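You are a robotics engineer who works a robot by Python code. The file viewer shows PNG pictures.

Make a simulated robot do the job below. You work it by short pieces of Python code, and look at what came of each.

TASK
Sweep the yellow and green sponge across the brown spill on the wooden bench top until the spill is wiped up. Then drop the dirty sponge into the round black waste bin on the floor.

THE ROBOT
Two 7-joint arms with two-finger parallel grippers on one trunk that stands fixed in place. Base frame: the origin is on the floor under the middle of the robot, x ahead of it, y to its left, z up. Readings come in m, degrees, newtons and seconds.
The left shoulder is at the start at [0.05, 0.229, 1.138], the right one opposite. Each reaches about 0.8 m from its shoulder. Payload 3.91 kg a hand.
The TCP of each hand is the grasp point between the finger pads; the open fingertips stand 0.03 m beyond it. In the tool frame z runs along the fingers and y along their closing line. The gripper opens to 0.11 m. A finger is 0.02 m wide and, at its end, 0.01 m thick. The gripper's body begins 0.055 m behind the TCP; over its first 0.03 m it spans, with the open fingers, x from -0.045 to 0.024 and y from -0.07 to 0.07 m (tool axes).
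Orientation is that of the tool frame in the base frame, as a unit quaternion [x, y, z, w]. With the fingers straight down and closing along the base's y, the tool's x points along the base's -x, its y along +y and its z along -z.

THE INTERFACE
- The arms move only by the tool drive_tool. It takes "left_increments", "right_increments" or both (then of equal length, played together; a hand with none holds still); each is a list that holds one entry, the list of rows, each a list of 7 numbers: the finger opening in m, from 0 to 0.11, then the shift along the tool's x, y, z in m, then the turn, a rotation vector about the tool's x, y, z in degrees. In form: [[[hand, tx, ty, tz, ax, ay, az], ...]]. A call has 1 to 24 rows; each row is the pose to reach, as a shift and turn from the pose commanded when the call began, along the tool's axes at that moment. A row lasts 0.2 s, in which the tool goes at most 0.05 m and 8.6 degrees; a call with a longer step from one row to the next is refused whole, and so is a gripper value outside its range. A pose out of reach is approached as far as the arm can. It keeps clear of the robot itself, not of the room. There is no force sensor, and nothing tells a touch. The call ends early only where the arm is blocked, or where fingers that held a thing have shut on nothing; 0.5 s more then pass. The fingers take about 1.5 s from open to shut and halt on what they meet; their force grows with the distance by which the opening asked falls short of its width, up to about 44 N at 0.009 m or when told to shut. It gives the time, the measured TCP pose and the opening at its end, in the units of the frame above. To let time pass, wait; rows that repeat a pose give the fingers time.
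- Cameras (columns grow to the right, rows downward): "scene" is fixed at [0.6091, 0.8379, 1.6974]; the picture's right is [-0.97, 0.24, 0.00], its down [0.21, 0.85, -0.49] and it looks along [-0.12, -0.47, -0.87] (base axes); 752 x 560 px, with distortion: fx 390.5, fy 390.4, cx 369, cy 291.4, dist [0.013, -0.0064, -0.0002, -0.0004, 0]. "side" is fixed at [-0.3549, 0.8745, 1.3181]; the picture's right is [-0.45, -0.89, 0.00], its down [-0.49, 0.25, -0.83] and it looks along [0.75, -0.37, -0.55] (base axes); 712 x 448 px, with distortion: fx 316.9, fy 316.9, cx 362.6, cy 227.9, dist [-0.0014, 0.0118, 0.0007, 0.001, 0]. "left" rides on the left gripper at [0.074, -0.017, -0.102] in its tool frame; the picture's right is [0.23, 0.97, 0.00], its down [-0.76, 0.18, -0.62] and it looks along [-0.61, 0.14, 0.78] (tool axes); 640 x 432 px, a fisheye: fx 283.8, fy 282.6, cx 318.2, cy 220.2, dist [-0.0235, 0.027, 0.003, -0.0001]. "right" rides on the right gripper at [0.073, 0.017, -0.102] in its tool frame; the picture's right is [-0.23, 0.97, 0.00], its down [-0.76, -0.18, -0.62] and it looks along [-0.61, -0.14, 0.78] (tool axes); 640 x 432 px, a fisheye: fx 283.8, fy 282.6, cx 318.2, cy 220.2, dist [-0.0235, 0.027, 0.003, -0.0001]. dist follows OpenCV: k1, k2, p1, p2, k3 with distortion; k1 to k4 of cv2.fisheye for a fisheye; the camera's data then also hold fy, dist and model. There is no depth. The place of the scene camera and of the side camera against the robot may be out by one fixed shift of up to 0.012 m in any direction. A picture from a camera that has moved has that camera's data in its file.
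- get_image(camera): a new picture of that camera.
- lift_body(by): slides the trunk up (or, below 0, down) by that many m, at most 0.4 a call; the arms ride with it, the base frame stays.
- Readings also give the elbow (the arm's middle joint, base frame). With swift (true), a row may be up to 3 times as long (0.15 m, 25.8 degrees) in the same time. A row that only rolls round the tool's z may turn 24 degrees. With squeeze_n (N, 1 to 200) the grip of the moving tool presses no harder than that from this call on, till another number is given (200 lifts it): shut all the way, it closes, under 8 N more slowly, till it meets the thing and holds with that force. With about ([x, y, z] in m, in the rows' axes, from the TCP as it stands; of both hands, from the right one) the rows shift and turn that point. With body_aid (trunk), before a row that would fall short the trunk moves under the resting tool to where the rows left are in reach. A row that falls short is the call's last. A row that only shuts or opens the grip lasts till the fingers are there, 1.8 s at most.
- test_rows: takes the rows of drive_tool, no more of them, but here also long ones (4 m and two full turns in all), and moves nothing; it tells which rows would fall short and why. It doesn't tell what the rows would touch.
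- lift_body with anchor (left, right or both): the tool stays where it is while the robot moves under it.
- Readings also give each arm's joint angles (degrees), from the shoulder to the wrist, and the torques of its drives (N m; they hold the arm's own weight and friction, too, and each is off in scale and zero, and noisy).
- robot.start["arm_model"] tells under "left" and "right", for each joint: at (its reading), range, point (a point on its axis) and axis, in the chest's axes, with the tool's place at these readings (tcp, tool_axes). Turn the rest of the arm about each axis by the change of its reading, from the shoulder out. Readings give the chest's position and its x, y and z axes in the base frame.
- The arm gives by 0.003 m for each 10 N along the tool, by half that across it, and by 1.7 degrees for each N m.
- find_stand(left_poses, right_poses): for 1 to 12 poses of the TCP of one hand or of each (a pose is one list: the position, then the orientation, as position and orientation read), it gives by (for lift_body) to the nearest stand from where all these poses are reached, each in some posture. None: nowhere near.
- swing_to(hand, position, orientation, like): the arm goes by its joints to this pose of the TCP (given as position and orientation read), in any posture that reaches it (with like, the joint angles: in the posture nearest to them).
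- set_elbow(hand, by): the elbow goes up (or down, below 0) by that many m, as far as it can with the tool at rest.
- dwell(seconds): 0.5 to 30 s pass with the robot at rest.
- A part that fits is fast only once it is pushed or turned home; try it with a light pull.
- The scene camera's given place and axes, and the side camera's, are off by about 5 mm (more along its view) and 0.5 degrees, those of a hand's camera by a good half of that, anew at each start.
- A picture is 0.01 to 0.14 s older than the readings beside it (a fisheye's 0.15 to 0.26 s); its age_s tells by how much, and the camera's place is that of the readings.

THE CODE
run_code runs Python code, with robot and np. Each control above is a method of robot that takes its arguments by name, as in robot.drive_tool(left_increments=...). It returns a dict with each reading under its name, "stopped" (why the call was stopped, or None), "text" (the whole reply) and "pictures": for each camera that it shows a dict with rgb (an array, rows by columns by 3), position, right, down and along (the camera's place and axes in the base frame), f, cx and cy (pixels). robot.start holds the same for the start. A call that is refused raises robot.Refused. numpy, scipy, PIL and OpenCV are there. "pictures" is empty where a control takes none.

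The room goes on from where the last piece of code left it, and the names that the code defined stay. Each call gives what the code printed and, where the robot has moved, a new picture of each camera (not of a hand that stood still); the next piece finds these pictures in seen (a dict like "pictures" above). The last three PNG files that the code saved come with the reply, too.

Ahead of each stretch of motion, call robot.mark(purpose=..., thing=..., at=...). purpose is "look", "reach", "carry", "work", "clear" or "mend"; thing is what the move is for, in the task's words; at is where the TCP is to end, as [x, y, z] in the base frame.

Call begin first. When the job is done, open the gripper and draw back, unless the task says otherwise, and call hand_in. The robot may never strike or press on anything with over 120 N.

Request:
begin()

```text
The code runs in /workdir/runs/start0.
time: 0.0
left_position: [0.26, 0.3264, 1.1957]
left_orientation: [-0.001, 1.0, 0.0, 0.0]
left_opening: 0.11
left_joint angles: [16.1, 121.6, 20.9, 120.2, -43.1, 102.9, -142.8]
left_joint torques: [2.51, 8.18, 3.21, -4.81, 0.03, 0.1, 0.09]
left_elbow: [0.0251, 0.4871, 1.3036]
right_position: [0.3465, 0.0691, 1.2023]
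right_orientation: [0.001, 1.0, 0.0, 0.0]
right_opening: 0.1099
right_joint angles: [115.5, -0.2, -70.9, 80.9, -66.1, 110.9, -90.0]
right_joint torques: [12.5, 2.96, 5.12, -1.35, 0.17, -0.09, 0.12]
right_elbow: [0.3291, -0.209, 1.2786]
trunk travel left (down, up): [-0.358, 0.145]
chest position: [-0.0002, 0.0004, 1.1372]
chest axes: [[1.0, -0.0004, 0.0], [0.0004, 1.0, 0.0], [0.0, 0.0, 1.0]]
at 0 s; pictures: scene, right, left, side
```

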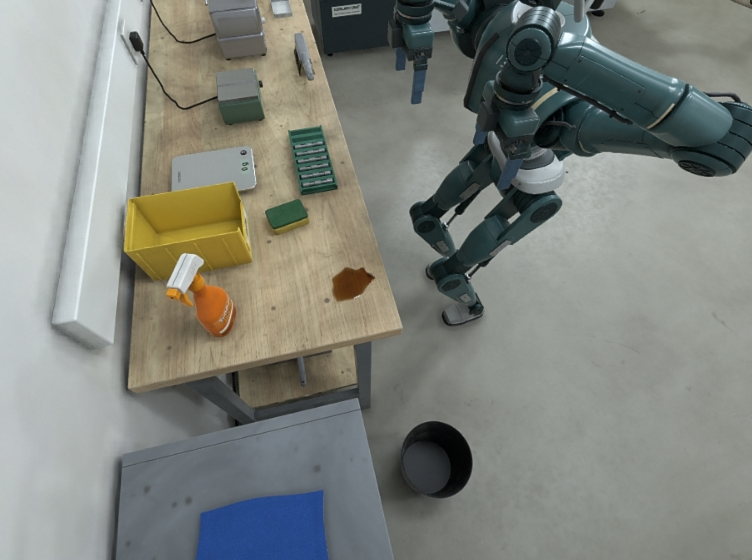

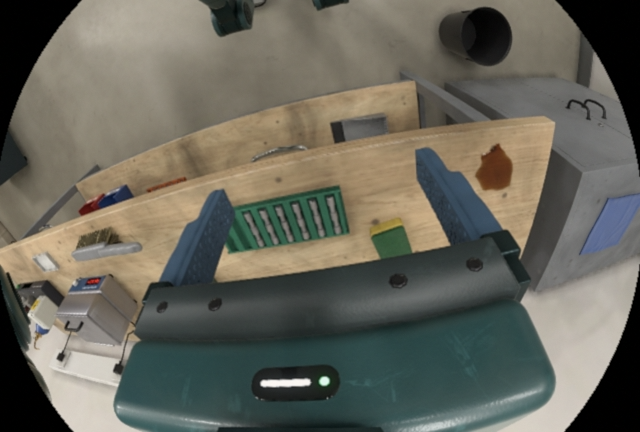

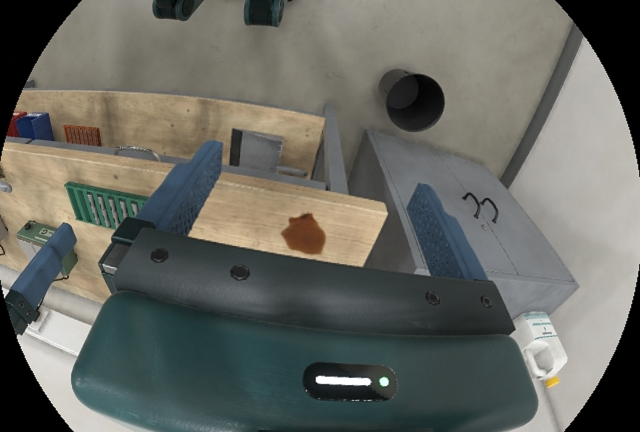

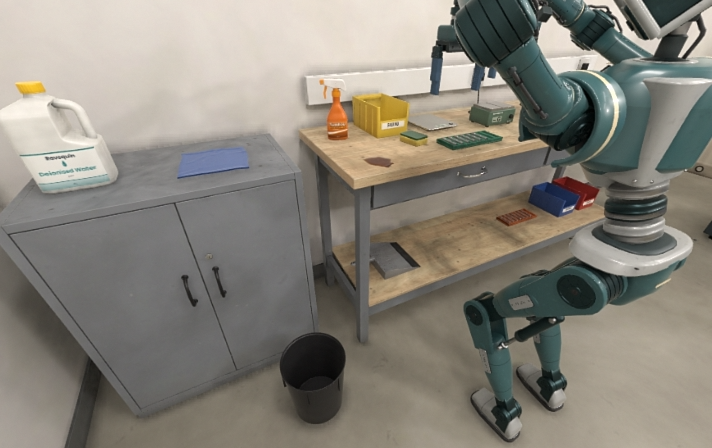

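```python
import cv2
from PIL import Image
s=robot.start
print(s.keys())
P=s['pictures']
for k,v in P.items():
    print(k,{a:(b if a!='rgb' else b.shape) for a,b in v.items()})
print(s['arm_model'])
def crop(pic,box,sc,name):
    im=Image.fromarray(np.asarray(pic['rgb']).astype(np.uint8)).crop(box)
    im=im.resize((im.width*sc,im.height*sc),Image.BICUBIC); im.save(name)
crop(P['scene'],(240,170,420,350),6,'a.png')
crop(P['side'],(330,100,480,200),7,'b.png')
crop(P['right'],(350,110,570,290),5,'c.png')
```

```text
dict_keys(['stopped', 'text', 'time', 'left_position', 'left_orientation', 'left_opening', 'left_joint angles', 'left_joint torques', 'left_elbow', 'right_position', 'right_orientation', 'right_opening', 'right_joint angles', 'right_joint torques', 'right_elbow', 'trunk travel left (down, up)', 'chest position', 'chest axes', 'pictures', 'arm_model'])
scene {'position': array([0.6091, 0.8379, 1.6974]), 'right': array([-0.9707,  0.2402,  0.    ]), 'down': array([ 0.2097,  0.8473, -0.488 ]), 'along': array([-0.1172, -0.4737, -0.8728]), 'f': 390.5, 'cx': 369.0, 'cy': 291.4, 'fy': 390.4, 'dist': array([ 0.013 , -0.0064, -0.0002, -0.0004,  0.    ]), 'model': 'radial', 'age_s': 0.017, 'rgb': (560, 752, 3)}
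right {'position': array([0.2722, 0.0862, 1.304 ]), 'right': array([0.2298, 0.9732, 0.0011]), 'down': array([ 0.7612, -0.1805,  0.6229]), 'along': array([ 0.6064, -0.1424, -0.7823]), 'f': 283.8, 'cx': 318.2, 'cy': 220.2, 'fy': 282.6, 'dist': array([-0.0235,  0.027 ,  0.003 , -0.0001]), 'model': 'fisheye', 'age_s': 0.227, 'rgb': (432, 640, 3)}
left {'position': array([0.1866, 0.3075, 1.2994]), 'right': array([-2.279e-01,  9.737e-01,  2.000e-04]), 'down': array([0.7613, 0.1781, 0.6234]), 'along': array([ 0.6069,  0.1422, -0.7819]), 'f': 283.8, 'cx': 318.2, 'cy': 220.2, 'fy': 282.6, 'dist': array([-0.0235,  0.027 ,  0.003 , -0.0001]), 'model': 'fisheye', 'age_s': 0.169, 'rgb': (432, 640, 3)}
side {'position': array([-0.3549,  0.8745,  1.3181]), 'right': array([-0.4468, -0.8946,  0.    ]), 'down': array([-0.4941,  0.2467, -0.8337]), 'along': array([ 0.7458, -0.3725, -0.5522]), 'f': 316.9, 'cx': 362.6, 'cy': 227.9, 'fy': 316.9, 'dist': array([-0.0014,  0.0118,  0.0007,  0.001 ,  0.    ]), 'model': 'radial', 'age_s': 0.025, 'rgb': (448, 712, 3)}
{'left': {'at': [16.1, 121.56, 20.87, 120.15, -43.12, 102.91, -142.82], 'range': [[-66.0, 170.0], [-23.0, 147.0], [-147.0, 147.0], [2.0, 144.0], [-164.0, 164.0], [-115.0, 115.0], [-172.0, 172.0]], 'point': [[0.05, 0.1646, 0.0], [0.05, 0.229, 0.0], [0.0365, 0.3082, 0.0468], [0.0213, 0.4894, 0.1669], [0.1015, 0.4457, 0.2026], [0.2599, 0.3255, 0.2482], [0.2599, 0.3255, 0.1932]], 'axis': [[0.0, -1.0, 0.0], [0.9608, 0.0, 0.2773], [0.1451, -0.8521, -0.5029], [0.563, 0.4891, -0.6662], [-0.7764, 0.5892, -0.2236], [0.6045, 0.7966, 0.0], [-0.0001, 0.0001, 1.0]], 'slides': [False, False, False, False, False, False, False], 'tcp': [0.2599, 0.3255, 0.0582], 'tool_axes': [[-1.0, 0.0003, -0.0001], [0.0003, 1.0, -0.0001], [0.0001, -0.0001, -1.0]]}, 'right':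 {'at': [115.5, -0.17, -70.9, 80.94, -66.09, 110.92, -90.01], 'range': [[-66.0, 170.0], [-23.0, 147.0], [-147.0, 147.0], [2.0, 144.0], [-164.0, 164.0], [-115.0, 115.0], [-172.0, 172.0]], 'point': [[0.05, -0.1646, 0.0], [0.05, -0.229, 0.0], [0.1339, -0.2287, 0.04], [0.3269, -0.2092, 0.1393], [0.3453, -0.1225, 0.1813], [0.3454, 0.0679, 0.2544], [0.3454, 0.068, 0.1994]], 'axis': [[0.0, -1.0, 0.0], [0.4304, 0.0, -0.9026], [0.9026, 0.0029, 0.4304], [-0.4059, -0.3273, 0.8533], [0.0006, 0.9336, 0.3584], [-1.0, 0.0008, -0.0003], [0.0003, 0.0015, -1.0]], 'slides': [False, False, False, False, False, False, False], 'tcp': [0.3455, 0.0682, 0.0644], 'tool_axes': [[-1.0, 0.0006, -0.0003], [0.0006, 1.0, 0.0015], [0.0003, 0.0015, -1.0]]}}
at 0 s; pictures: a.png, b.png, c.png
```

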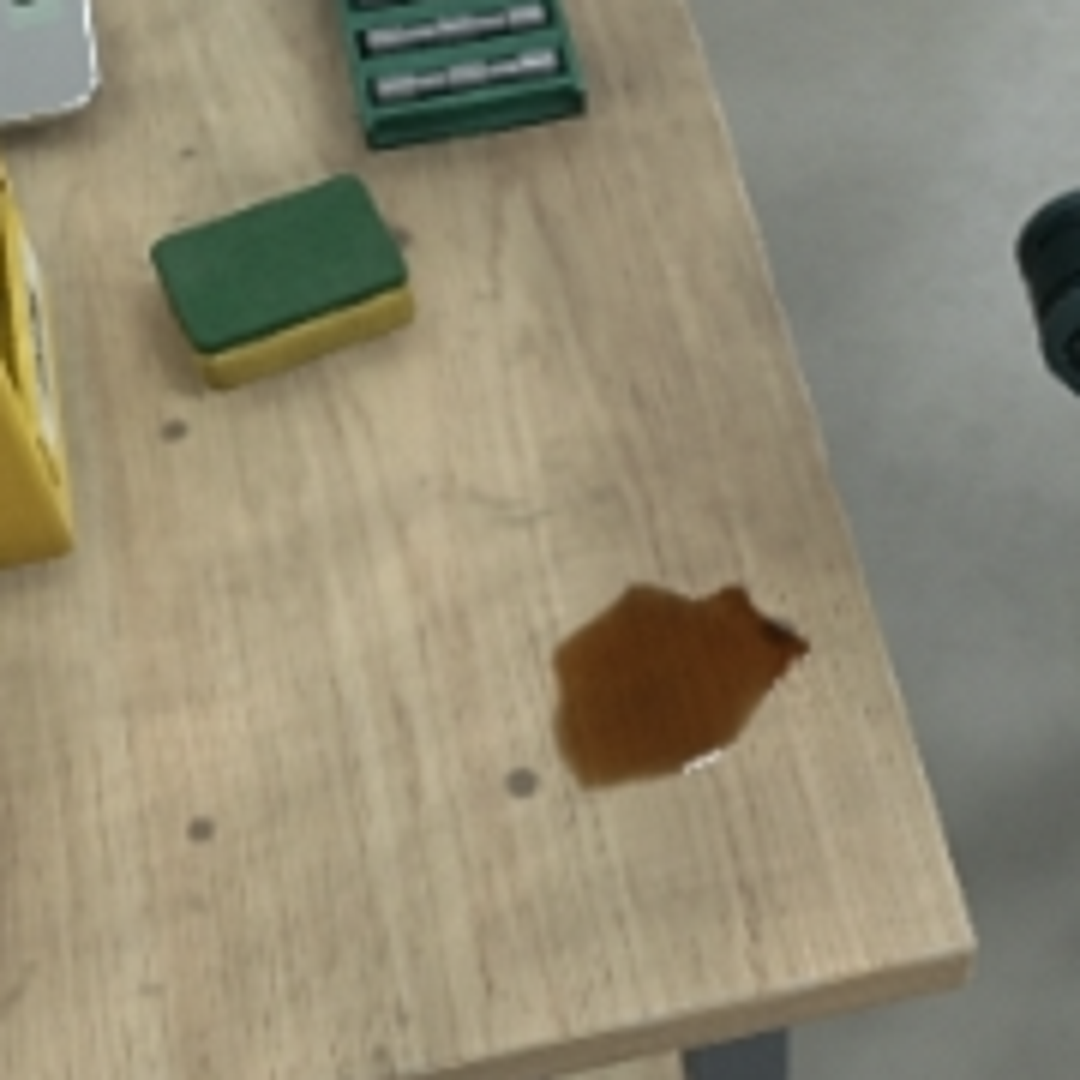

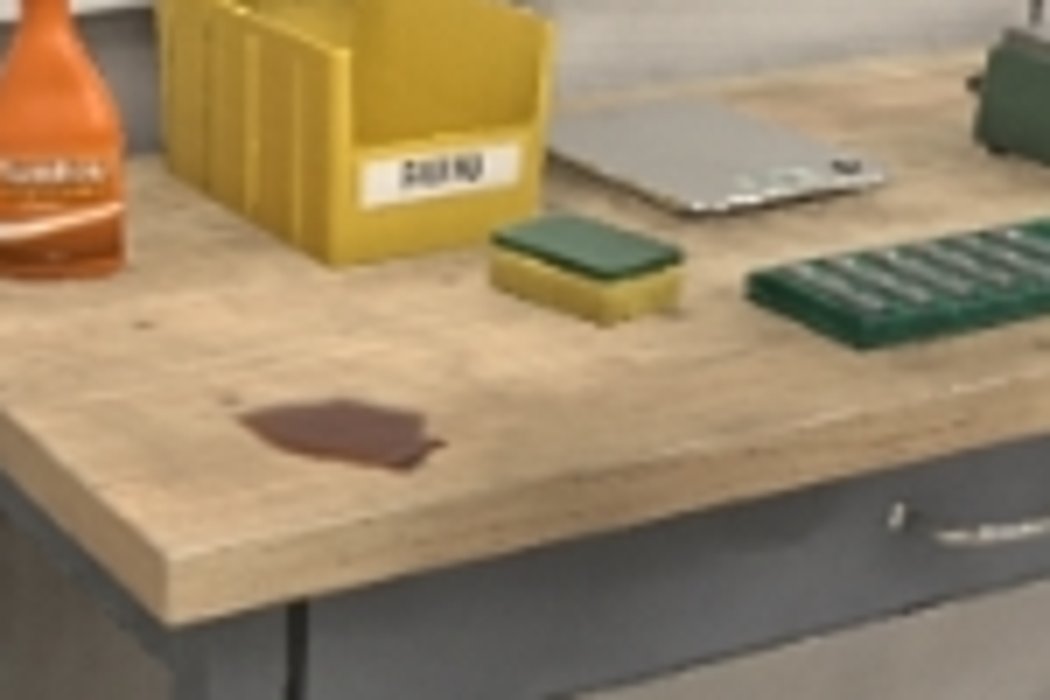

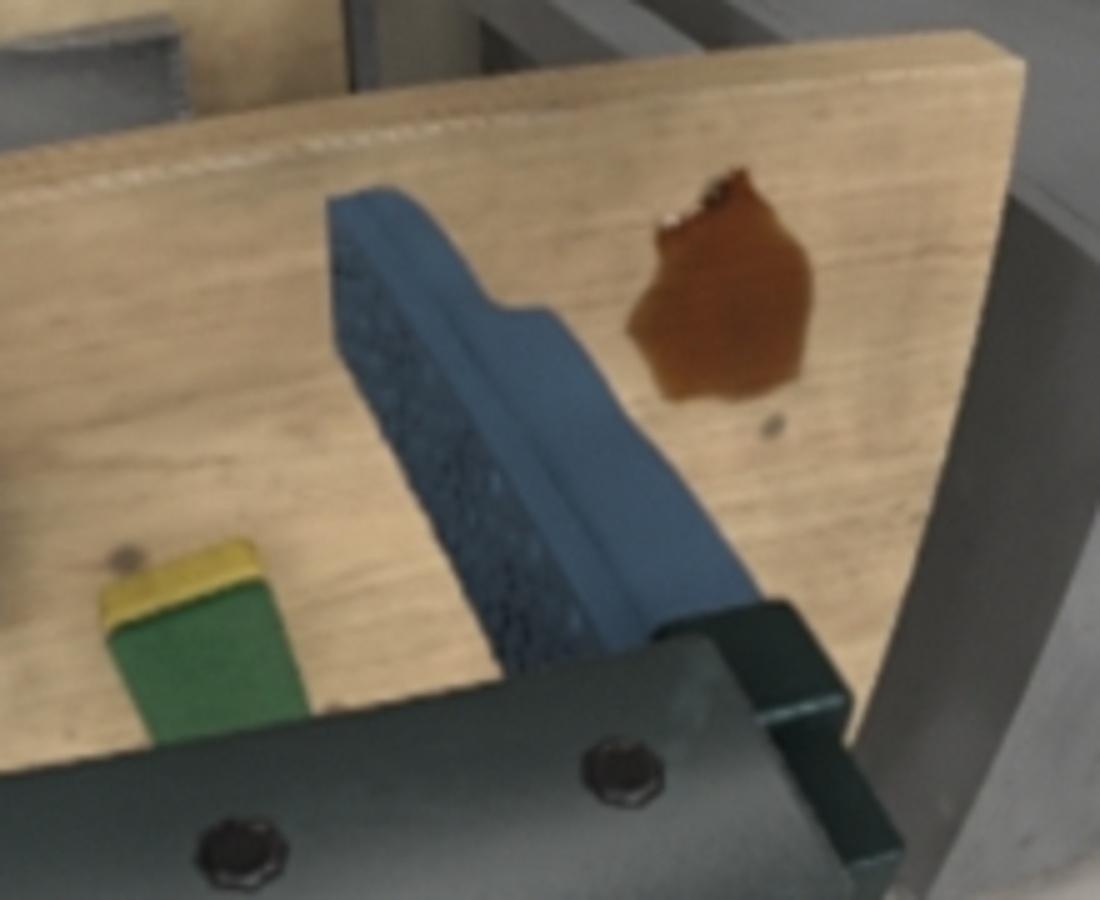

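```python
crop(P['left'],(260,180,400,280),7,'a.png')
crop(P['left'],(360,50,460,150),8,'b.png')
im1=Image.fromarray(P['scene']['rgb']).crop((385,405,490,510)).resize((735,735),Image.BICUBIC)
im2=Image.fromarray(P['side']['rgb']).crop((260,325,365,430)).resize((735,735),Image.BICUBIC)
im=Image.new('RGB',(1470,735)); im.paste(im1,(0,0)); im.paste(im2,(735,0)); im.save('c.png')
```

```text
at 0 s; pictures: a.png, b.png, c.png
```

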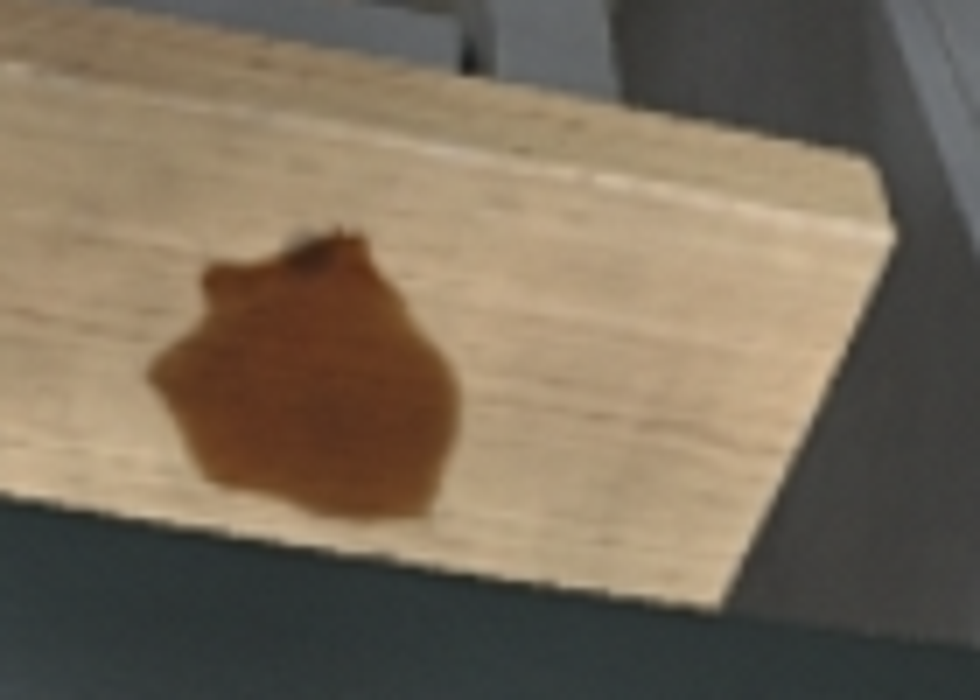

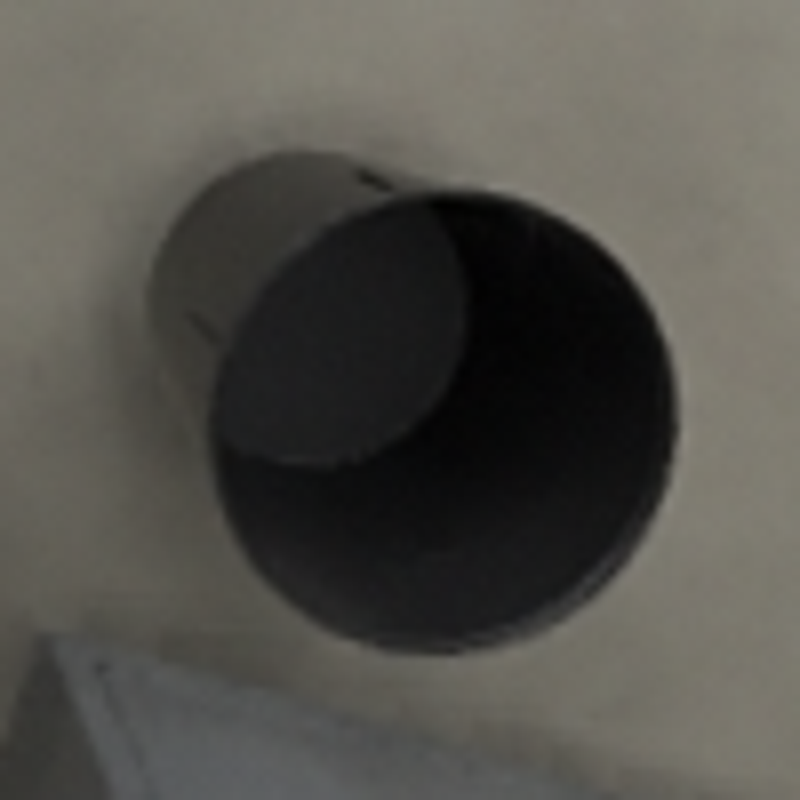

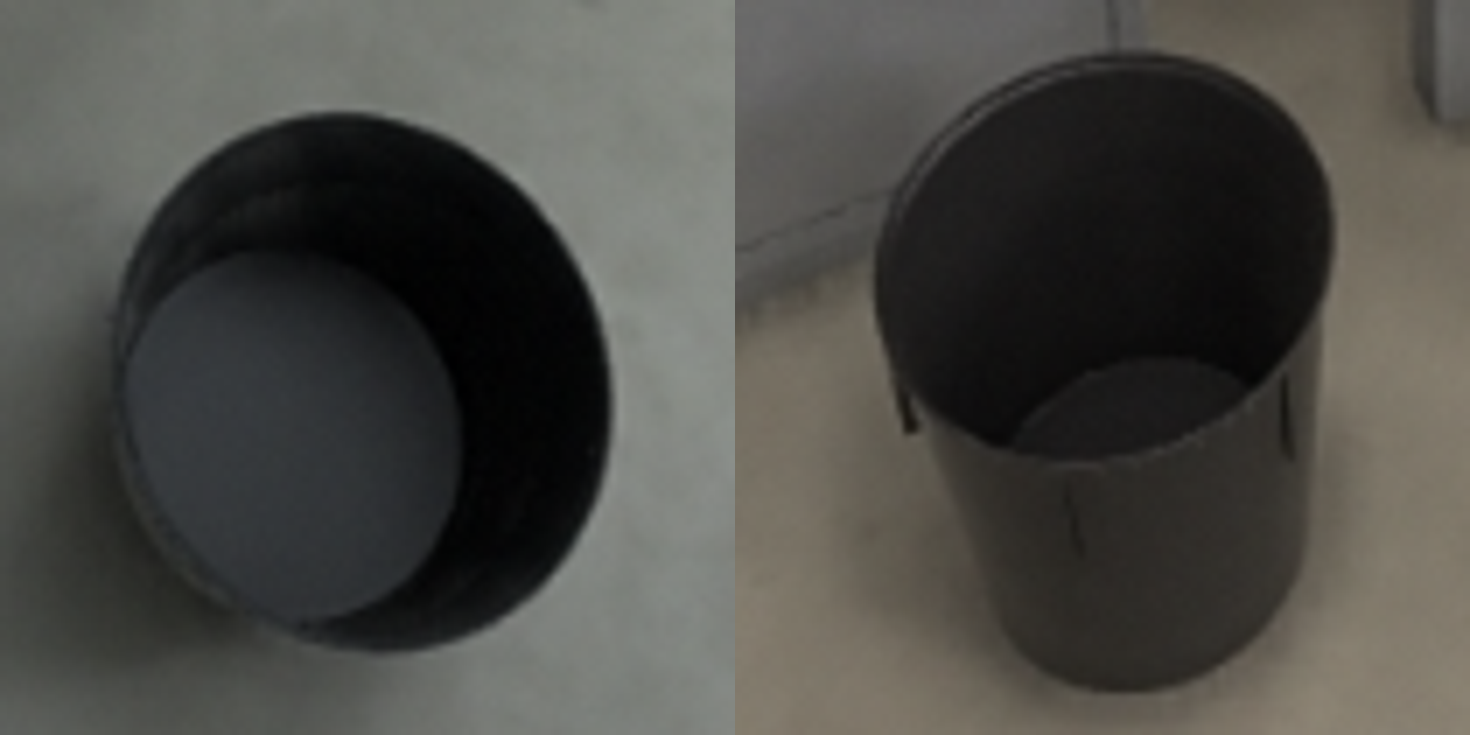

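```python
from scipy.spatial.transform import Rotation as Rot, Slerp
from scipy.optimize import least_squares
np.set_printoptions(precision=4,suppress=True,linewidth=150)
def Kof(p): return np.array([[p['f'],0,p['cx']],[0,p['fy'],p['cy']],[0,0,1.]])
def Rof(p): return np.stack([p['right'],p['down'],p['along']],1)
def ray(p,uv):
    uv=np.array(uv,float).reshape(-1,1,2)
    if p['model']=='fisheye': n=cv2.fisheye.undistortPoints(uv,Kof(p),np.array(p['dist'],float))
    else: n=cv2.undistortPoints(uv,Kof(p),np.array(p['dist'],float))
    d=Rof(p)@np.array([n[0,0,0],n[0,0,1],1]); return d/np.linalg.norm(d)
def proj(p,X):
    X=np.array(X,float).reshape(-1,3); c=(X-p['position'])@Rof(p)
    if p['model']=='fisheye': uv,_=cv2.fisheye.projectPoints(c.reshape(-1,1,3),np.zeros(3),np.zeros(3),Kof(p),np.array(p['dist'],float))
    else: uv,_=cv2.projectPoints(c.reshape(-1,1,3),np.zeros(3),np.zeros(3),Kof(p),np.array(p['dist'],float))
    return uv.reshape(-1,2)
def tri(obs):
    A=np.zeros((3,3));b=np.zeros(3)
    for p,uv in obs:
        d=ray(p,uv);M=np.eye(3)-np.outer(d,d);A+=M;b+=M@p['position']
    X=np.linalg.solve(A,b)
    return X,[np.round(proj(p,X)[0]-uv,1).tolist() for p,uv in obs]
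def onz(p,uv,z):
    d=ray(p,uv);return p['position']+d*(z-p['position'][2])/d[2]
def cc(o,sc): return lambda x,y:np.array([o[0]+x/sc-.5,o[1]+y/sc-.5])
S=cc((240,170),6);D=cc((330,100),7);Rr=cc((350,110),5);L=cc((260,180),7)
sc,sd,pr,pl=P['scene'],P['side'],P['right'],P['left']
F={'corner':[(sc,S(976,942)),(sd,D(168,562)),(pr,Rr(1024,63)),(pl,L(896,236))],
'tip':[(sc,S(810,648)),(sd,D(412,470)),(pr,Rr(744,168)),(pl,L(358,232))],
'tip2':[(sc,S(742,586)),(sd,D(444,443)),(pr,Rr(658,228)),(pl,L(205,268))],
'tip3':[(sc,S(636,583)),(pr,Rr(626,328)),(pl,L(147,375))],
'tip4':[(sc,S(586,789)),(sd,D(238,418)),(pr,Rr(800,376)),(pl,L(430,516))],
'knot':[(sc,S(521,782)),(sd,D(230,400)),(pr,Rr(772,427))],
'sp_near_left_top':[(sc,S(410,277)),(sd,D(606,274)),(pr,Rr(266,583))],
'sp_near_right_top':[(sc,S(354,170)),(sd,D(688,252)),(pr,Rr(105,636))],
'sp_far_left':[(sc,S(200,350)),(sd,D(488,235))],
'sp_far_right':[(sc,S(147,246)),(sd,D(564,212))],
'sp_near_left_bot':[(sc,S(414,318)),(sd,D(606,326)),(pr,Rr(248,536))],
}
for k,o in F.items():
    print(k,*tri(o))
    h=[x for x in o if x[0]['model']=='fisheye']
    if len(h)==2: print('    hands',*tri(h))
B1=cc((385,405),7);B2=cc((260-105,325),7);B3=cc((360,50),8)
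rim=[(sc,B1(*q)) for q in [(340,112),(612,400),(390,653),(118,350),(200,165),(520,190),(545,580),(190,560)]]+\
    [(sd,B2(*q)) for q in [(1135,52),(1335,230),(1080,467),(876,285),(960,115),(1270,105),(1260,395),(930,415)]]+\
    [(pl,B3(*q)) for q in [(450,190),(680,420),(440,657),(211,425),(285,255),(610,255),(605,590),(280,590)]]
def res(x): return [np.linalg.norm(onz(p,uv,x[2])[:2]-x[:2])-x[3] for p,uv in rim]
r=least_squares(res,[.3,.7,.3,.12]);print('bin',r.x,np.round(r.fun,3))
```

```text
corner [0.4572 0.5005 0.8966] [[-3.6, -2.5], [-0.1, 2.1], [3.4, -2.4], [-0.1, 1.1]]
    hands [0.4689 0.5096 0.8776] [[-0.4, -0.7], [0.1, 0.7]]
tip [0.4844 0.3623 0.9026] [[-2.7, -3.3], [-0.6, 2.3], [3.4, -2.6], [-0.7, 1.4]]
    hands [0.4965 0.3661 0.8846] [[-0.5, -0.9], [0.1, 0.9]]
tip2 [0.5049 0.3282 0.9023] [[-2.9, -2.8], [0.5, 2.3], [3.8, -2.1], [0.1, 1.5]]
    hands [0.5155 0.3286 0.8868] [[-0.4, -0.7], [0.1, 0.7]]
tip3 [0.546  0.3174 0.8956] [[-2.6, -1.0], [1.9, -3.0], [-0.4, -0.5]]
    hands [0.5576 0.3189 0.8853] [[-0.3, -0.5], [0.1, 0.5]]
tip4 [0.5824 0.4038 0.9005] [[-2.0, -2.9], [-0.2, 2.4], [3.1, -1.5], [-1.0, 1.7]]
    hands [0.5976 0.4098 0.8816] [[-0.3, -0.6], [0.1, 0.6]]
knot [0.6075 0.3945 0.901 ] [[-2.6, -3.0], [0.1, 2.1], [3.3, -0.4]]
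sp_near_left_top [0.6066 0.1666 0.9344] [[-1.9, -2.5], [0.7, 1.7], [3.7, -0.3]]
sp_near_right_top [0.6182 0.1052 0.9353] [[-1.0, -1.9], [0.5, 1.4], [2.8, 0.5]]
sp_far_left [0.6918 0.1942 0.9404] [[0.1, -1.3], [-0.7, 0.5]]
sp_far_right [0.7063 0.1343 0.9412] [[0.1, -1.5], [-0.7, 0.6]]
sp_near_left_bot [0.6075 0.1649 0.9059] [[-1.5, -2.4], [0.2, 1.5], [2.8, -0.3]]
bin [0.3518 0.7302 0.275  0.1191] [-0.011  0.004  0.012 -0.004 -0.01  -0.006  0.01   0.007  0.008  0.004 -0.006 -0.005  0.004  0.005 -0.001 -0.007  0.006 -0.004 -0.007  0.005  0.008
  0.    -0.008 -0.003]
at 0 s; pictures: none, as the robot has not moved
```

```python
R0=Rot.from_quat([0,1,0,0])
def ori(yaw,tilt=0):  # tilt>0: fingers lean forward (+x)
    return Rot.from_euler('z',yaw,degrees=True)*Rot.from_euler('y',-tilt,degrees=True)*R0
print(ori(18,20).as_matrix())
def pose(p,R): return list(map(float,p))+list(map(float,R.as_quat()))
for t in [0,10,15,20,30]:
    for nm,ps in [('grasp',[pose([.656,.15,.94],ori(18,t)),pose([.656,.15,1.04],ori(18,t))]),
                  ('wipe',[pose([x,y,.94],ori(18,t)) for x in (.48,.63) for y in (.27,.45)])]:
        r=robot.find_stand(left_poses=ps); print(t,nm,r['text'])
for z in [.9,.8,.7,.6,.5,.45,.4]:
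    for yaw,t in [(18,15),(55,15),(55,30)]:
        r=robot.find_stand(left_poses=[pose([.35,.73,z],ori(yaw,t))]); print(z,yaw,t,r['text'])
```

```text
[[-0.8937 -0.309   0.3253]
 [-0.2904  0.9511  0.1057]
 [-0.342   0.     -0.9397]]
0 grasp by: None
0 wipe by: None
10 grasp by: None
10 wipe by: None
15 grasp by: 0.0
15 wipe by: 0.0
20 grasp by: 0.0
20 wipe by: 0.0
30 grasp by: 0.0
30 wipe by: 0.0
0.9 18 15 by: 0.0
0.9 55 15 by: 0.0
0.9 55 30 by: 0.0
0.8 18 15 by: -0.1
0.8 55 15 by: -0.1
0.8 55 30 by: -0.1
0.7 18 15 by: -0.2
0.7 55 15 by: -0.2
0.7 55 30 by: -0.2
0.6 18 15 by: -0.3
0.6 55 15 by: -0.3
0.6 55 30 by: -0.3
0.5 18 15 by: -0.3
0.5 55 15 by: -0.3
0.5 55 30 by: -0.3
0.45 18 15 by: None
0.45 55 15 by: -0.3
0.45 55 30 by: -0.3
0.4 18 15 by: None
0.4 55 15 by: None
0.4 55 30 by: -0.3
at 0 s; pictures: scene, side
```

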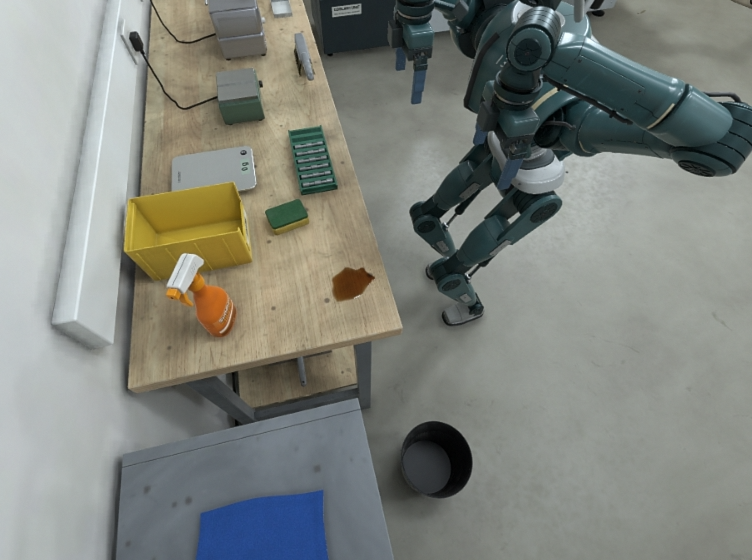

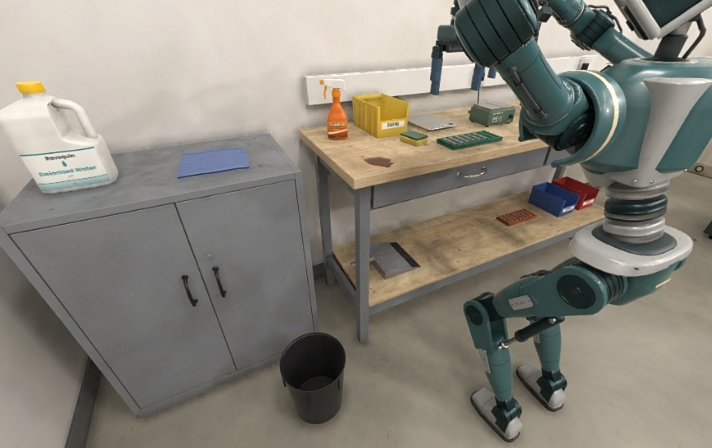

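```python
cmd={'p':np.array(s['left_position'],float),'R':Rot.from_quat(s['left_orientation'])}
def rows_of(poses,op):
    rows=[]
    ops=op if hasattr(op,'__len__') else [op]*len(poses)
    for (p,R),o in zip(poses,ops):
        d=cmd['R'].inv().apply(np.array(p)-cmd['p']); rv=(cmd['R'].inv()*R).as_rotvec(degrees=True)
        rows.append([float(o)]+[float(v) for v in d]+[float(v) for v in rv])
    return rows
def bez(ctrl,t):
    c=[np.array(x,float) for x in ctrl]
    while len(c)>1: c=[a*(1-t)+b*t for a,b in zip(c[:-1],c[1:])]
    return c[0]
def path(ctrl,R1,n,R0_=None,ease=True):
    Ra=cmd['R'] if R0_ is None else R0_
    T=np.linspace(0,1,400);pts=np.array([bez(ctrl,t) for t in T]);al=np.r_[0,np.cumsum(np.linalg.norm(np.diff(pts,axis=0),axis=1))]
    sl=Slerp([0,1],Rot.concatenate([Ra,R1]));out=[]
    for i in range(1,n+1):
        u=i/n
        if ease: u=0.4*u+0.6*(3*u*u-2*u**3)
        u=min(u,1.)
        out.append((np.array([np.interp(u*al[-1],al,pts[:,k]) for k in range(3)]),sl(u)))
    return out
def show(r):
    for k in ['stopped','time','left_position','left_orientation','left_opening','left_joint angles','left_joint torques','left_elbow','right_position','chest position']:
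        print(k,r.get(k))
def go(poses,op,**kw):
    r=robot.drive_tool(left_increments=[rows_of(poses,op)],**kw)
    cmd['p']=np.array(poses[-1][0],float);cmd['R']=poses[-1][1]
    show(r);print('err',np.array(r['left_position'])-cmd['p'],(Rot.from_quat(r['left_orientation'])*cmd['R'].inv()).as_rotvec(degrees=True))
    return r
Rg=ori(17,20); zt=Rg.apply([0,0,1])
G=np.array([.648,.148,.94]); pre=G-0.10*zt
ap=path([cmd['p'],[.52,.33,1.17],pre],Rg,13)
print(np.linalg.norm(np.diff([cmd['p']]+[a[0] for a in ap],axis=0),axis=1))
ext=[(G,Rg),(G+[0,0,.04],Rg),(np.array([.53,.26,.96]),ori(0,20)),(np.array([.53,.26,.94]),ori(0,20)),(np.array([.53,.45,.94]),ori(0,20)),(np.array([.53,.45,1.0]),ori(10,20)),(np.array([.35,.73,1.0]),ori(55,20)),(np.array([.35,.73,.8]),ori(55,20))]
print(robot.test_rows(left_increments=[rows_of(ap+ext,.11)])['text'])
```

```text
[0.0189 0.0272 0.034  0.0393 0.0431 0.0453 0.0461 0.0453 0.043  0.0393 0.034  0.0272 0.0189]
left hand would fall short: row 10, 11, 12, 13, 14, 15, 16 (row 10: joint 1, 2 at its end (1 is at the shoulder); short by 0.005 m and 0.0 degrees; another posture of the arm reaches the last pose; with body_aid the robot looks for a place from which the rows are in reach)
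at 0 s; pictures: scene, side
```

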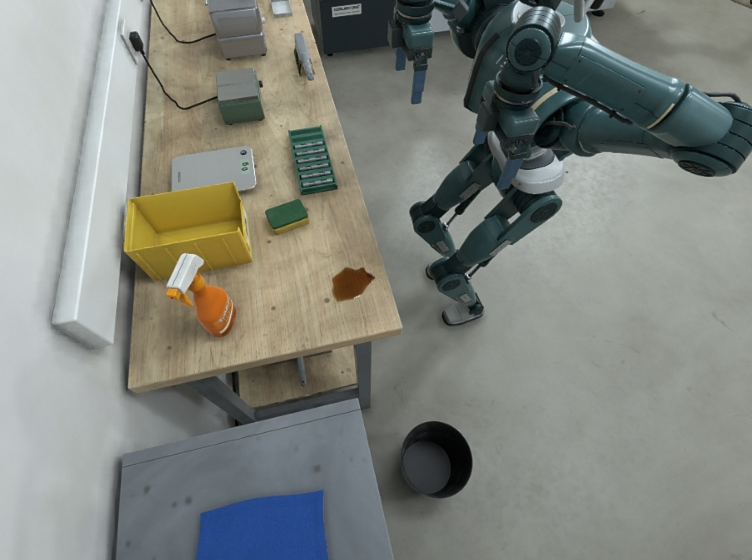

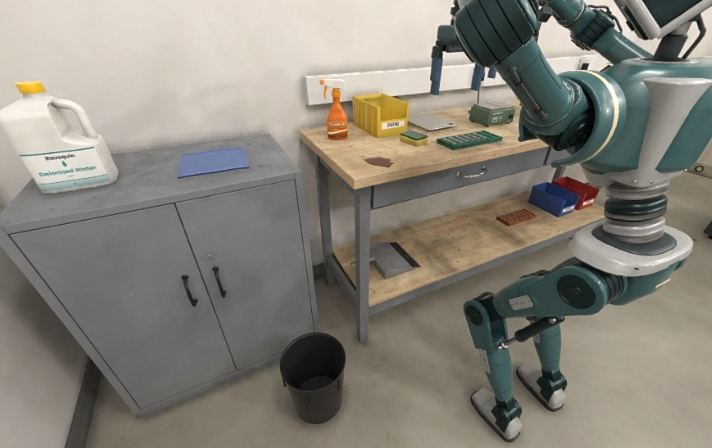

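```python
AM=s['arm_model'];chest0=np.array(s['chest position'])
def fk(q,side='left',chest=None):
    m=AM[side];chest=chest0 if chest is None else chest
    R=np.eye(3);t=np.zeros(3);pts=[]
    for i in range(7):
        pt=np.array(m['point'][i]);ax=np.array(m['axis'][i]);ax=ax/np.linalg.norm(ax)
        pts.append(R@pt+t+chest)
        Ri=Rot.from_rotvec(ax*np.radians(q[i]-m['at'][i])).as_matrix()
        t=R@(pt-Ri@pt)+t;R=R@Ri
    TA=np.array(m['tool_axes']).T
    return R@np.array(m['tcp'])+t+chest,Rot.from_matrix(R@TA),np.array(pts)
rng=np.array(AM['left']['range'])
def ik(p,R,q0,ez=None,chest=None,w=1e-4):
    def f(q):
        a,b,pts=fk(q,chest=chest)
        e=list(a-p)+list((b*R.inv()).as_rotvec()*.3)+list((q-q0)*w*.05)
        if ez is not None: e.append((pts[3][2]-ez)*.1)
        return e
    r=least_squares(f,np.clip(q0,rng[:,0]+1,rng[:,1]-1),bounds=(rng[:,0],rng[:,1]))
    return r.x,np.linalg.norm(r.fun[:6])
q0=np.array(s['left_joint angles'])
print(fk(s['right_joint angles'],'right')[2])
for tl in [20,25,30]:
  Rg=ori(17,tl); zt=Rg.apply([0,0,1]);pre=G-.1*zt
  for ez in [1.05,1.1,1.15,1.2,1.25,1.3]:
    q,e=ik(pre,Rg,np.array([90,20,-20,50,-40,70,-90.]),ez)
    print(tl,ez,np.round(q),round(e,4),fk(q)[2][3],fk(q)[2][5])
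```

```text
[[ 0.0498 -0.1642  1.1372]
 [ 0.0498 -0.2286  1.1372]
 [ 0.1337 -0.2283  1.1772]
 [ 0.3267 -0.2086  1.2765]
 [ 0.3451 -0.1219  1.3185]
 [ 0.3453  0.0685  1.3916]
 [ 0.3452  0.0686  1.3366]]
20 1.05 [  71.    9.  -37.   71. -150.  113. -133.] 0.0 [0.3459 0.2643 1.0502] [0.5532 0.119  1.2125]
20 1.1 [  81.   18.  -59.   71. -127.  103. -122.] 0.0 [0.348  0.3079 1.1001] [0.5532 0.119  1.2125]
20 1.15 [  92.   22.  -78.   71. -111.   94. -117.] 0.0 [0.3446 0.3264 1.15  ] [0.5532 0.119  1.2125]
20 1.2 [ 103.   22.  -97.   71.  -96.   83. -114.] 0.0 [0.3375 0.3281 1.2   ] [0.5532 0.119  1.2125]
20 1.25 [ 114.   19. -117.   71.  -81.   72. -115.] 0.0 [0.3268 0.3133 1.2499] [0.5532 0.119  1.2125]
20 1.3 [ 125.   11. -139.   71.  -59.   59. -120.] 0.0 [0.3107 0.2739 1.2998] [0.5532 0.119  1.2125]
25 1.05 [  71.   14.  -44.   78. -145.  109. -127.] 0.0 [0.3419 0.2893 1.0501] [0.5308 0.1122 1.2028]
25 1.1 [  81.   21.  -63.   78. -128.  101. -117.] 0.0 [0.3434 0.3236 1.1001] [0.5308 0.1122 1.2028]
25 1.15 [  92.   24.  -81.   78. -114.   91. -112.] 0.0 [0.3403 0.3387 1.15  ] [0.5308 0.1122 1.2028]
25 1.2 [ 103.   24.  -98.   78. -101.   81. -108.] 0.0 [0.3336 0.3391 1.2   ] [0.5308 0.1122 1.2028]
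25 1.25 [ 114.   21. -116.   78.  -88.   70. -107.] 0.0 [0.3232 0.3245 1.2499] [0.5308 0.1122 1.2028]
25 1.3 [ 125.   14. -136.   78.  -71.   57. -110.] 0.0 [0.3077 0.2888 1.2999] [0.5308 0.1122 1.2028]
30 1.05 [  71.   17.  -50.   84. -144.  106. -121.] 0.0 [0.3374 0.308  1.0501] [0.5094 0.1056 1.1912]
30 1.1 [  81.   23.  -67.   84. -130.   98. -112.] 0.0 [0.3391 0.3361 1.1   ] [0.5094 0.1056 1.1912]
30 1.15 [  92.   26.  -83.   84. -118.   90. -107.] 0.0 [0.3365 0.3482 1.15  ] [0.5094 0.1056 1.1912]
30 1.2 [ 103.   26. -100.   84. -107.   80. -103.] 0.0 [0.3304 0.347  1.2   ] [0.5094 0.1056 1.1912]
30 1.25 [ 114.   23. -116.   84.  -96.   69. -100.] 0.0 [0.3204 0.332  1.2499] [0.5094 0.1056 1.1912]
30 1.3 [ 125.   15. -134.   84.  -82.   56. -101.] 0.0 [0.3054 0.2979 1.2999] [0.5094 0.1056 1.1912]
at 0 s; pictures: none, as the robot has not moved
```

```python
for nm,o in {'ybin_fl_bot':[(sc,S(74,550)),(sd,D(335,268))],'tray':[(sc,S(585,112)),(sd,D(862,350))],'tray2':[(sc,S(368,150)),(sd,D(748,302))]}.items(): print(nm,*tri(o))
print('ybin top',tri([(sc,(238.5,229)),(sd,D(335,50))]),tri([(sc,(234,182)),(sd,D(552,20))]))
print('bottle',tri([(sc,(186,268)),(sd,(335,80))]))
Rg=ori(17,20); zt=Rg.apply([0,0,1])
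for pre in [G-.12*zt, np.array([.60,.17,1.06])]:
  for ez in [1.15,1.2]:
    q1,e=ik(pre,Rg,np.array([90,20,-20,50,-40,70,-90.]),ez)
    print('pre',pre,ez,np.round(q1))
    for u in np.linspace(0,1,11):
        p,R,pts=fk(q0+(q1-q0)*u);print(round(u,1),p,R.apply([0,0,1]),'el',pts[3],'wr',pts[5])
```

```text
ybin_fl_bot [0.7565 0.2571 0.9116] [[0.1, -2.0], [-1.0, 0.6]]
tray [0.5094 0.0764 0.9127] [[0.2, -1.5], [-0.9, 0.7]]
tray2 [0.6082 0.0731 0.909 ] [[0.1, -1.1], [-0.6, 0.5]]
ybin top (array([0.7531, 0.2604, 1.0345]), [[0.0, -1.1], [-0.5, 0.4]]) (array([0.7511, 0.1217, 1.0366]), [[0.1, -1.4], [-0.6, 0.5]])
bottle (array([0.828 , 0.4016, 1.1263]), [[0.0, -2.6], [-1.0, 0.7]])
pre [0.6088 0.136  1.0528] 1.15 [  91.   21.  -74.   72. -112.   97. -117.]
0.0 [0.2595 0.3257 1.1954] [ 0.0001  0.0008 -1.    ] el [0.021  0.4897 1.3043] wr [0.2595 0.3255 1.3854]
0.1 [0.2861 0.3669 1.1854] [ 0.0983 -0.1385 -0.9855] el [0.0206 0.5162 1.2529] wr [0.2674 0.3932 1.3727]
0.2 [0.3164 0.3986 1.1623] [ 0.1662 -0.2524 -0.9532] el [0.0344 0.533  1.2013] wr [0.2849 0.4465 1.3434]
0.3 [0.3527 0.4142 1.1302] [ 0.2002 -0.34   -0.9189] el [0.0617 0.5393 1.1541] wr [0.3147 0.4788 1.3048]
0.4 [0.3949 0.4104 1.0951] [ 0.2031 -0.3989 -0.8942] el [0.1002 0.5351 1.1154] wr [0.3563 0.4861 1.265 ]
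0.5 [0.4402 0.3869 1.0633] [ 0.1833 -0.4238 -0.887 ] el [0.1465 0.5206 1.0885] wr [0.4054 0.4674 1.2318]
0.6 [0.4847 0.3469 1.0392] [ 0.1547 -0.4079 -0.8998] el [0.1964 0.4962 1.0754] wr [0.4553 0.4244 1.2102]
0.7 [0.5249 0.296  1.0253] [ 0.1363 -0.3449 -0.9287] el [0.2453 0.4631 1.0765] wr [0.499  0.3615 1.2018]
0.8 [0.5589 0.2406 1.0225] [ 0.1492 -0.2332 -0.9609] el [0.2888 0.4224 1.091 ] wr [0.5306 0.2849 1.2051]
0.9 [0.5865 0.1861 1.0313] [ 0.2106 -0.0795 -0.9743] el [0.323  0.3758 1.1166] wr [0.5465 0.2012 1.2165]
1.0 [0.6088 0.136  1.0528] [ 0.3271  0.1    -0.9397] el [0.3451 0.3248 1.15  ] wr [0.5466 0.117  1.2313]
pre [0.6088 0.136  1.0528] 1.2 [ 103.   23.  -93.   72.  -98.   87. -114.]
0.0 [0.2595 0.3257 1.1954] [ 0.0001  0.0008 -1.    ] el [0.021  0.4897 1.3043] wr [0.2595 0.3255 1.3854]
0.1 [0.2855 0.3641 1.1833] [ 0.0914 -0.1709 -0.9811] el [0.0185 0.5162 1.2523] wr [0.2681 0.3966 1.3697]
0.2 [0.3164 0.3912 1.1583] [ 0.1539 -0.3121 -0.9375] el [0.032  0.533  1.2006] wr [0.2872 0.4505 1.3365]
0.3 [0.3542 0.4003 1.1254] [ 0.1811 -0.4197 -0.8894] el [0.0604 0.5394 1.1544] wr [0.3198 0.48   1.2944]
0.4 [0.3977 0.3886 1.0911] [ 0.1748 -0.4902 -0.8539] el [0.1011 0.5352 1.1187] wr [0.3645 0.4817 1.2534]
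0.5 [0.443  0.3574 1.0612] [ 0.145  -0.5182 -0.8429] el [0.1496 0.5208 1.0968] wr [0.4154 0.4558 1.2214]
0.6 [0.4855 0.3118 1.0391] [ 0.1091 -0.4968 -0.861 ] el [0.201  0.4967 1.0906] wr [0.4648 0.4062 1.2027]
0.7 [0.5225 0.2597 1.0261] [ 0.0897 -0.4204 -0.9029] el [0.2498 0.4642 1.1002] wr [0.5055 0.3396 1.1976]
0.8 [0.5538 0.2094 1.0225] [ 0.1107 -0.2881 -0.9512] el [0.2911 0.4245 1.1239] wr [0.5328 0.2641 1.2032]
0.9 [0.5817 0.1672 1.0301] [ 0.1892 -0.1083 -0.976 ] el [0.321  0.3793 1.1586] wr [0.5457 0.1878 1.2155]
1.0 [0.6088 0.136  1.0528] [ 0.3271  0.1    -0.9397] el [0.3369 0.3301 1.2   ] wr [0.5466 0.117  1.2313]
pre [0.6  0.17 1.06] 1.15 [  91.   27.  -73.   76. -111.   98. -118.]
0.0 [0.2595 0.3257 1.1954] [ 0.0001  0.0008 -1.    ] el [0.021  0.4897 1.3043] wr [0.2595 0.3255 1.3854]
0.1 [0.284  0.3659 1.1856] [ 0.0943 -0.1259 -0.9876] el [0.0194 0.515  1.2555] wr [0.2661 0.3898 1.3733]
0.2 [0.3119 0.397  1.164 ] [ 0.1607 -0.2299 -0.9599] el [0.0313 0.5316 1.2065] wr [0.2814 0.4407 1.3464]
0.3 [0.3455 0.4137 1.1341] [ 0.1966 -0.3103 -0.9301] el [0.0559 0.539  1.1614] wr [0.3081 0.4726 1.3109]
0.4 [0.3847 0.4128 1.1016] [ 0.2044 -0.3645 -0.9085] el [0.0913 0.5369 1.1239] wr [0.3459 0.482  1.2742]
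0.5 [0.4276 0.3941 1.0717] [ 0.1915 -0.3878 -0.9016] el [0.1346 0.5255 1.0972] wr [0.3912 0.4677 1.243 ]
0.6 [0.4707 0.3602 1.0488] [ 0.1702 -0.3736 -0.9119] el [0.1821 0.5052 1.0833] wr [0.4384 0.4312 1.2221]
0.7 [0.5108 0.3157 1.0353] [ 0.1569 -0.3161 -0.9357] el [0.2296 0.4767 1.0827] wr [0.481  0.3758 1.2131]
0.8 [0.5459 0.2661 1.0323] [ 0.1697 -0.2135 -0.9621] el [0.2731 0.4412 1.095 ] wr [0.5137 0.3067 1.2151]
0.9 [0.5755 0.2164 1.0402] [ 0.2243 -0.0704 -0.972 ] el [0.3089 0.3997 1.1183] wr [0.5329 0.2298 1.2249]
1.0 [0.6  0.17 1.06] [ 0.3271  0.1    -0.9397] el [0.3342 0.3537 1.15  ] wr [0.5379 0.151  1.2385]
pre [0.6  0.17 1.06] 1.2 [ 103.   28.  -92.   76.  -98.   88. -116.]
0.0 [0.2595 0.3257 1.1954] [ 0.0001  0.0008 -1.    ] el [0.021  0.4897 1.3043] wr [0.2595 0.3255 1.3854]
0.1 [0.2835 0.3634 1.1836] [ 0.0891 -0.1564 -0.9837] el [0.0171 0.515  1.255 ] wr [0.2666 0.3932 1.3705]
0.2 [0.312  0.3905 1.1601] [ 0.1518 -0.2866 -0.946 ] el [0.0284 0.5316 1.2058] wr [0.2832 0.4449 1.3399]
0.3 [0.347  0.4013 1.1294] [ 0.1823 -0.3865 -0.9041] el [0.054  0.539  1.1616] wr [0.3124 0.4747 1.3012]
0.4 [0.3878 0.3932 1.0972] [ 0.1824 -0.4528 -0.8728] el [0.0913 0.5371 1.1269] wr [0.3531 0.4792 1.263 ]
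0.5 [0.431  0.3673 1.0688] [ 0.1608 -0.4799 -0.8624] el [0.1368 0.5258 1.1049] wr [0.4005 0.4585 1.2327]
0.6 [0.4728 0.328  1.0477] [ 0.1327 -0.4614 -0.8772] el [0.1856 0.5059 1.0977] wr [0.4476 0.4156 1.2144]
0.7 [0.5103 0.282  1.0352] [ 0.118  -0.3916 -0.9125] el [0.2331 0.4782 1.1055] wr [0.4879 0.3564 1.2086]
0.8 [0.5429 0.2367 1.0318] [ 0.1373 -0.2691 -0.9533] el [0.2745 0.4437 1.127 ] wr [0.5168 0.2878 1.2129]
0.9 [0.5721 0.1983 1.039 ] [ 0.2062 -0.0999 -0.9734] el [0.3059 0.4037 1.1597] wr [0.5329 0.2172 1.2239]
1.0 [0.6  0.17 1.06] [ 0.3271  0.1    -0.9397] el [0.3248 0.3595 1.2   ] wr [0.5379 0.151  1.2385]
at 0 s; pictures: none, as the robot has not moved
```

```python
pre=G-.12*zt
robot.mark(purpose="reach",thing="yellow and green sponge",at=[float(v) for v in G])
r=robot.swing_to(hand='left',position=[float(v) for v in pre],orientation=[float(v) for v in Rg.as_quat()],like=[97,22,-84,72,-105,92,-115])
cmd['p']=pre.copy();cmd['R']=Rg
show(r);print(pre,Rg.as_quat())
```

```text
stopped None
time 3.7
left_position [0.6087, 0.1353, 1.0535]
left_orientation [-0.148, 0.973, 0.027, 0.174]
left_opening 0.11
left_joint angles [97.0, 22.4, -84.0, 71.8, -105.1, 92.2, -114.8]
left_joint torques [12.74, 1.08, 5.04, 0.33, -0.26, -0.11, 0.11]
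left_elbow [0.3421, 0.3283, 1.1761]
right_position [0.3465, 0.0689, 1.2022]
chest position [-0.0002, 0.0003, 1.137]
[0.6088 0.136  1.0528] [-0.1456  0.974   0.0257  0.1717]
at 4 s; pictures: scene, left, side
```

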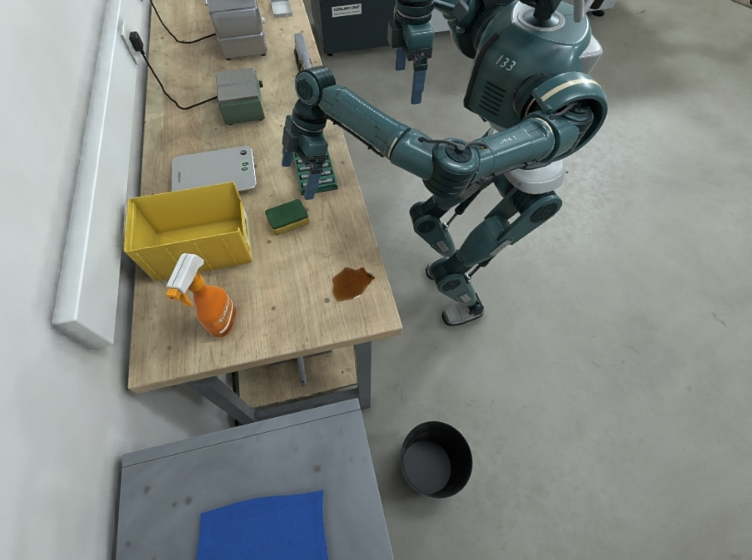

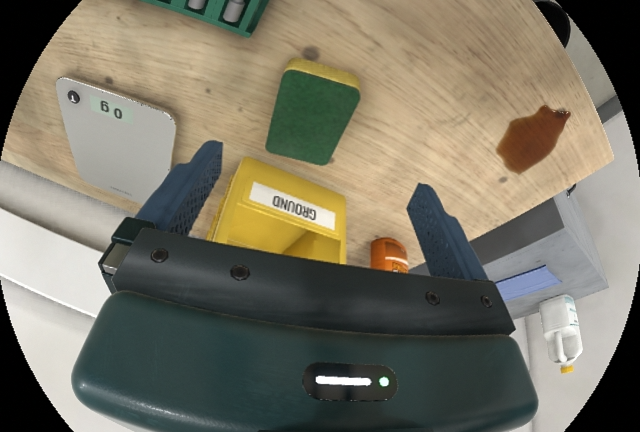

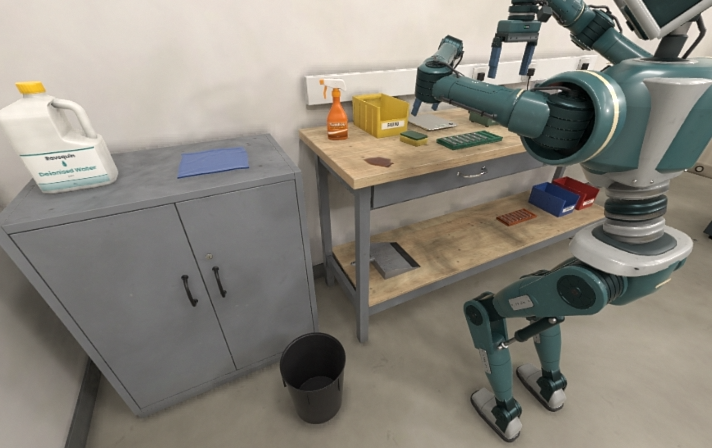

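```python
P1=dict(seen);r1=r
crop(P1['left'],(240,30,390,180),7,'a.png')
crop(P1['left'],(480,80,630,200),7,'b.png')
im1=Image.fromarray(P1['scene']['rgb']).crop((255,140,345,240)).resize((720,800),Image.BICUBIC)
im2=Image.fromarray(P1['side']['rgb']).crop((380,70,470,170)).resize((720,800),Image.BICUBIC)
im=Image.new('RGB',(1440,800)); im.paste(im1,(0,0)); im.paste(im2,(720,0)); im.save('c.png')
print({a:b for a,b in P1['left'].items() if a!='rgb'})
```

```text
{'position': array([0.5158, 0.0878, 1.1229]), 'right': array([-0.4919,  0.8672, -0.0777]), 'down': array([0.4248, 0.3169, 0.848 ]), 'along': array([ 0.7599,  0.3842, -0.5243]), 'f': 283.8, 'cx': 318.2, 'cy': 220.2, 'fy': 282.6, 'dist': array([-0.0235,  0.027 ,  0.003 , -0.0001]), 'model': 'fisheye', 'age_s': 0.169}
at 4 s; pictures: a.png, b.png, c.png
```

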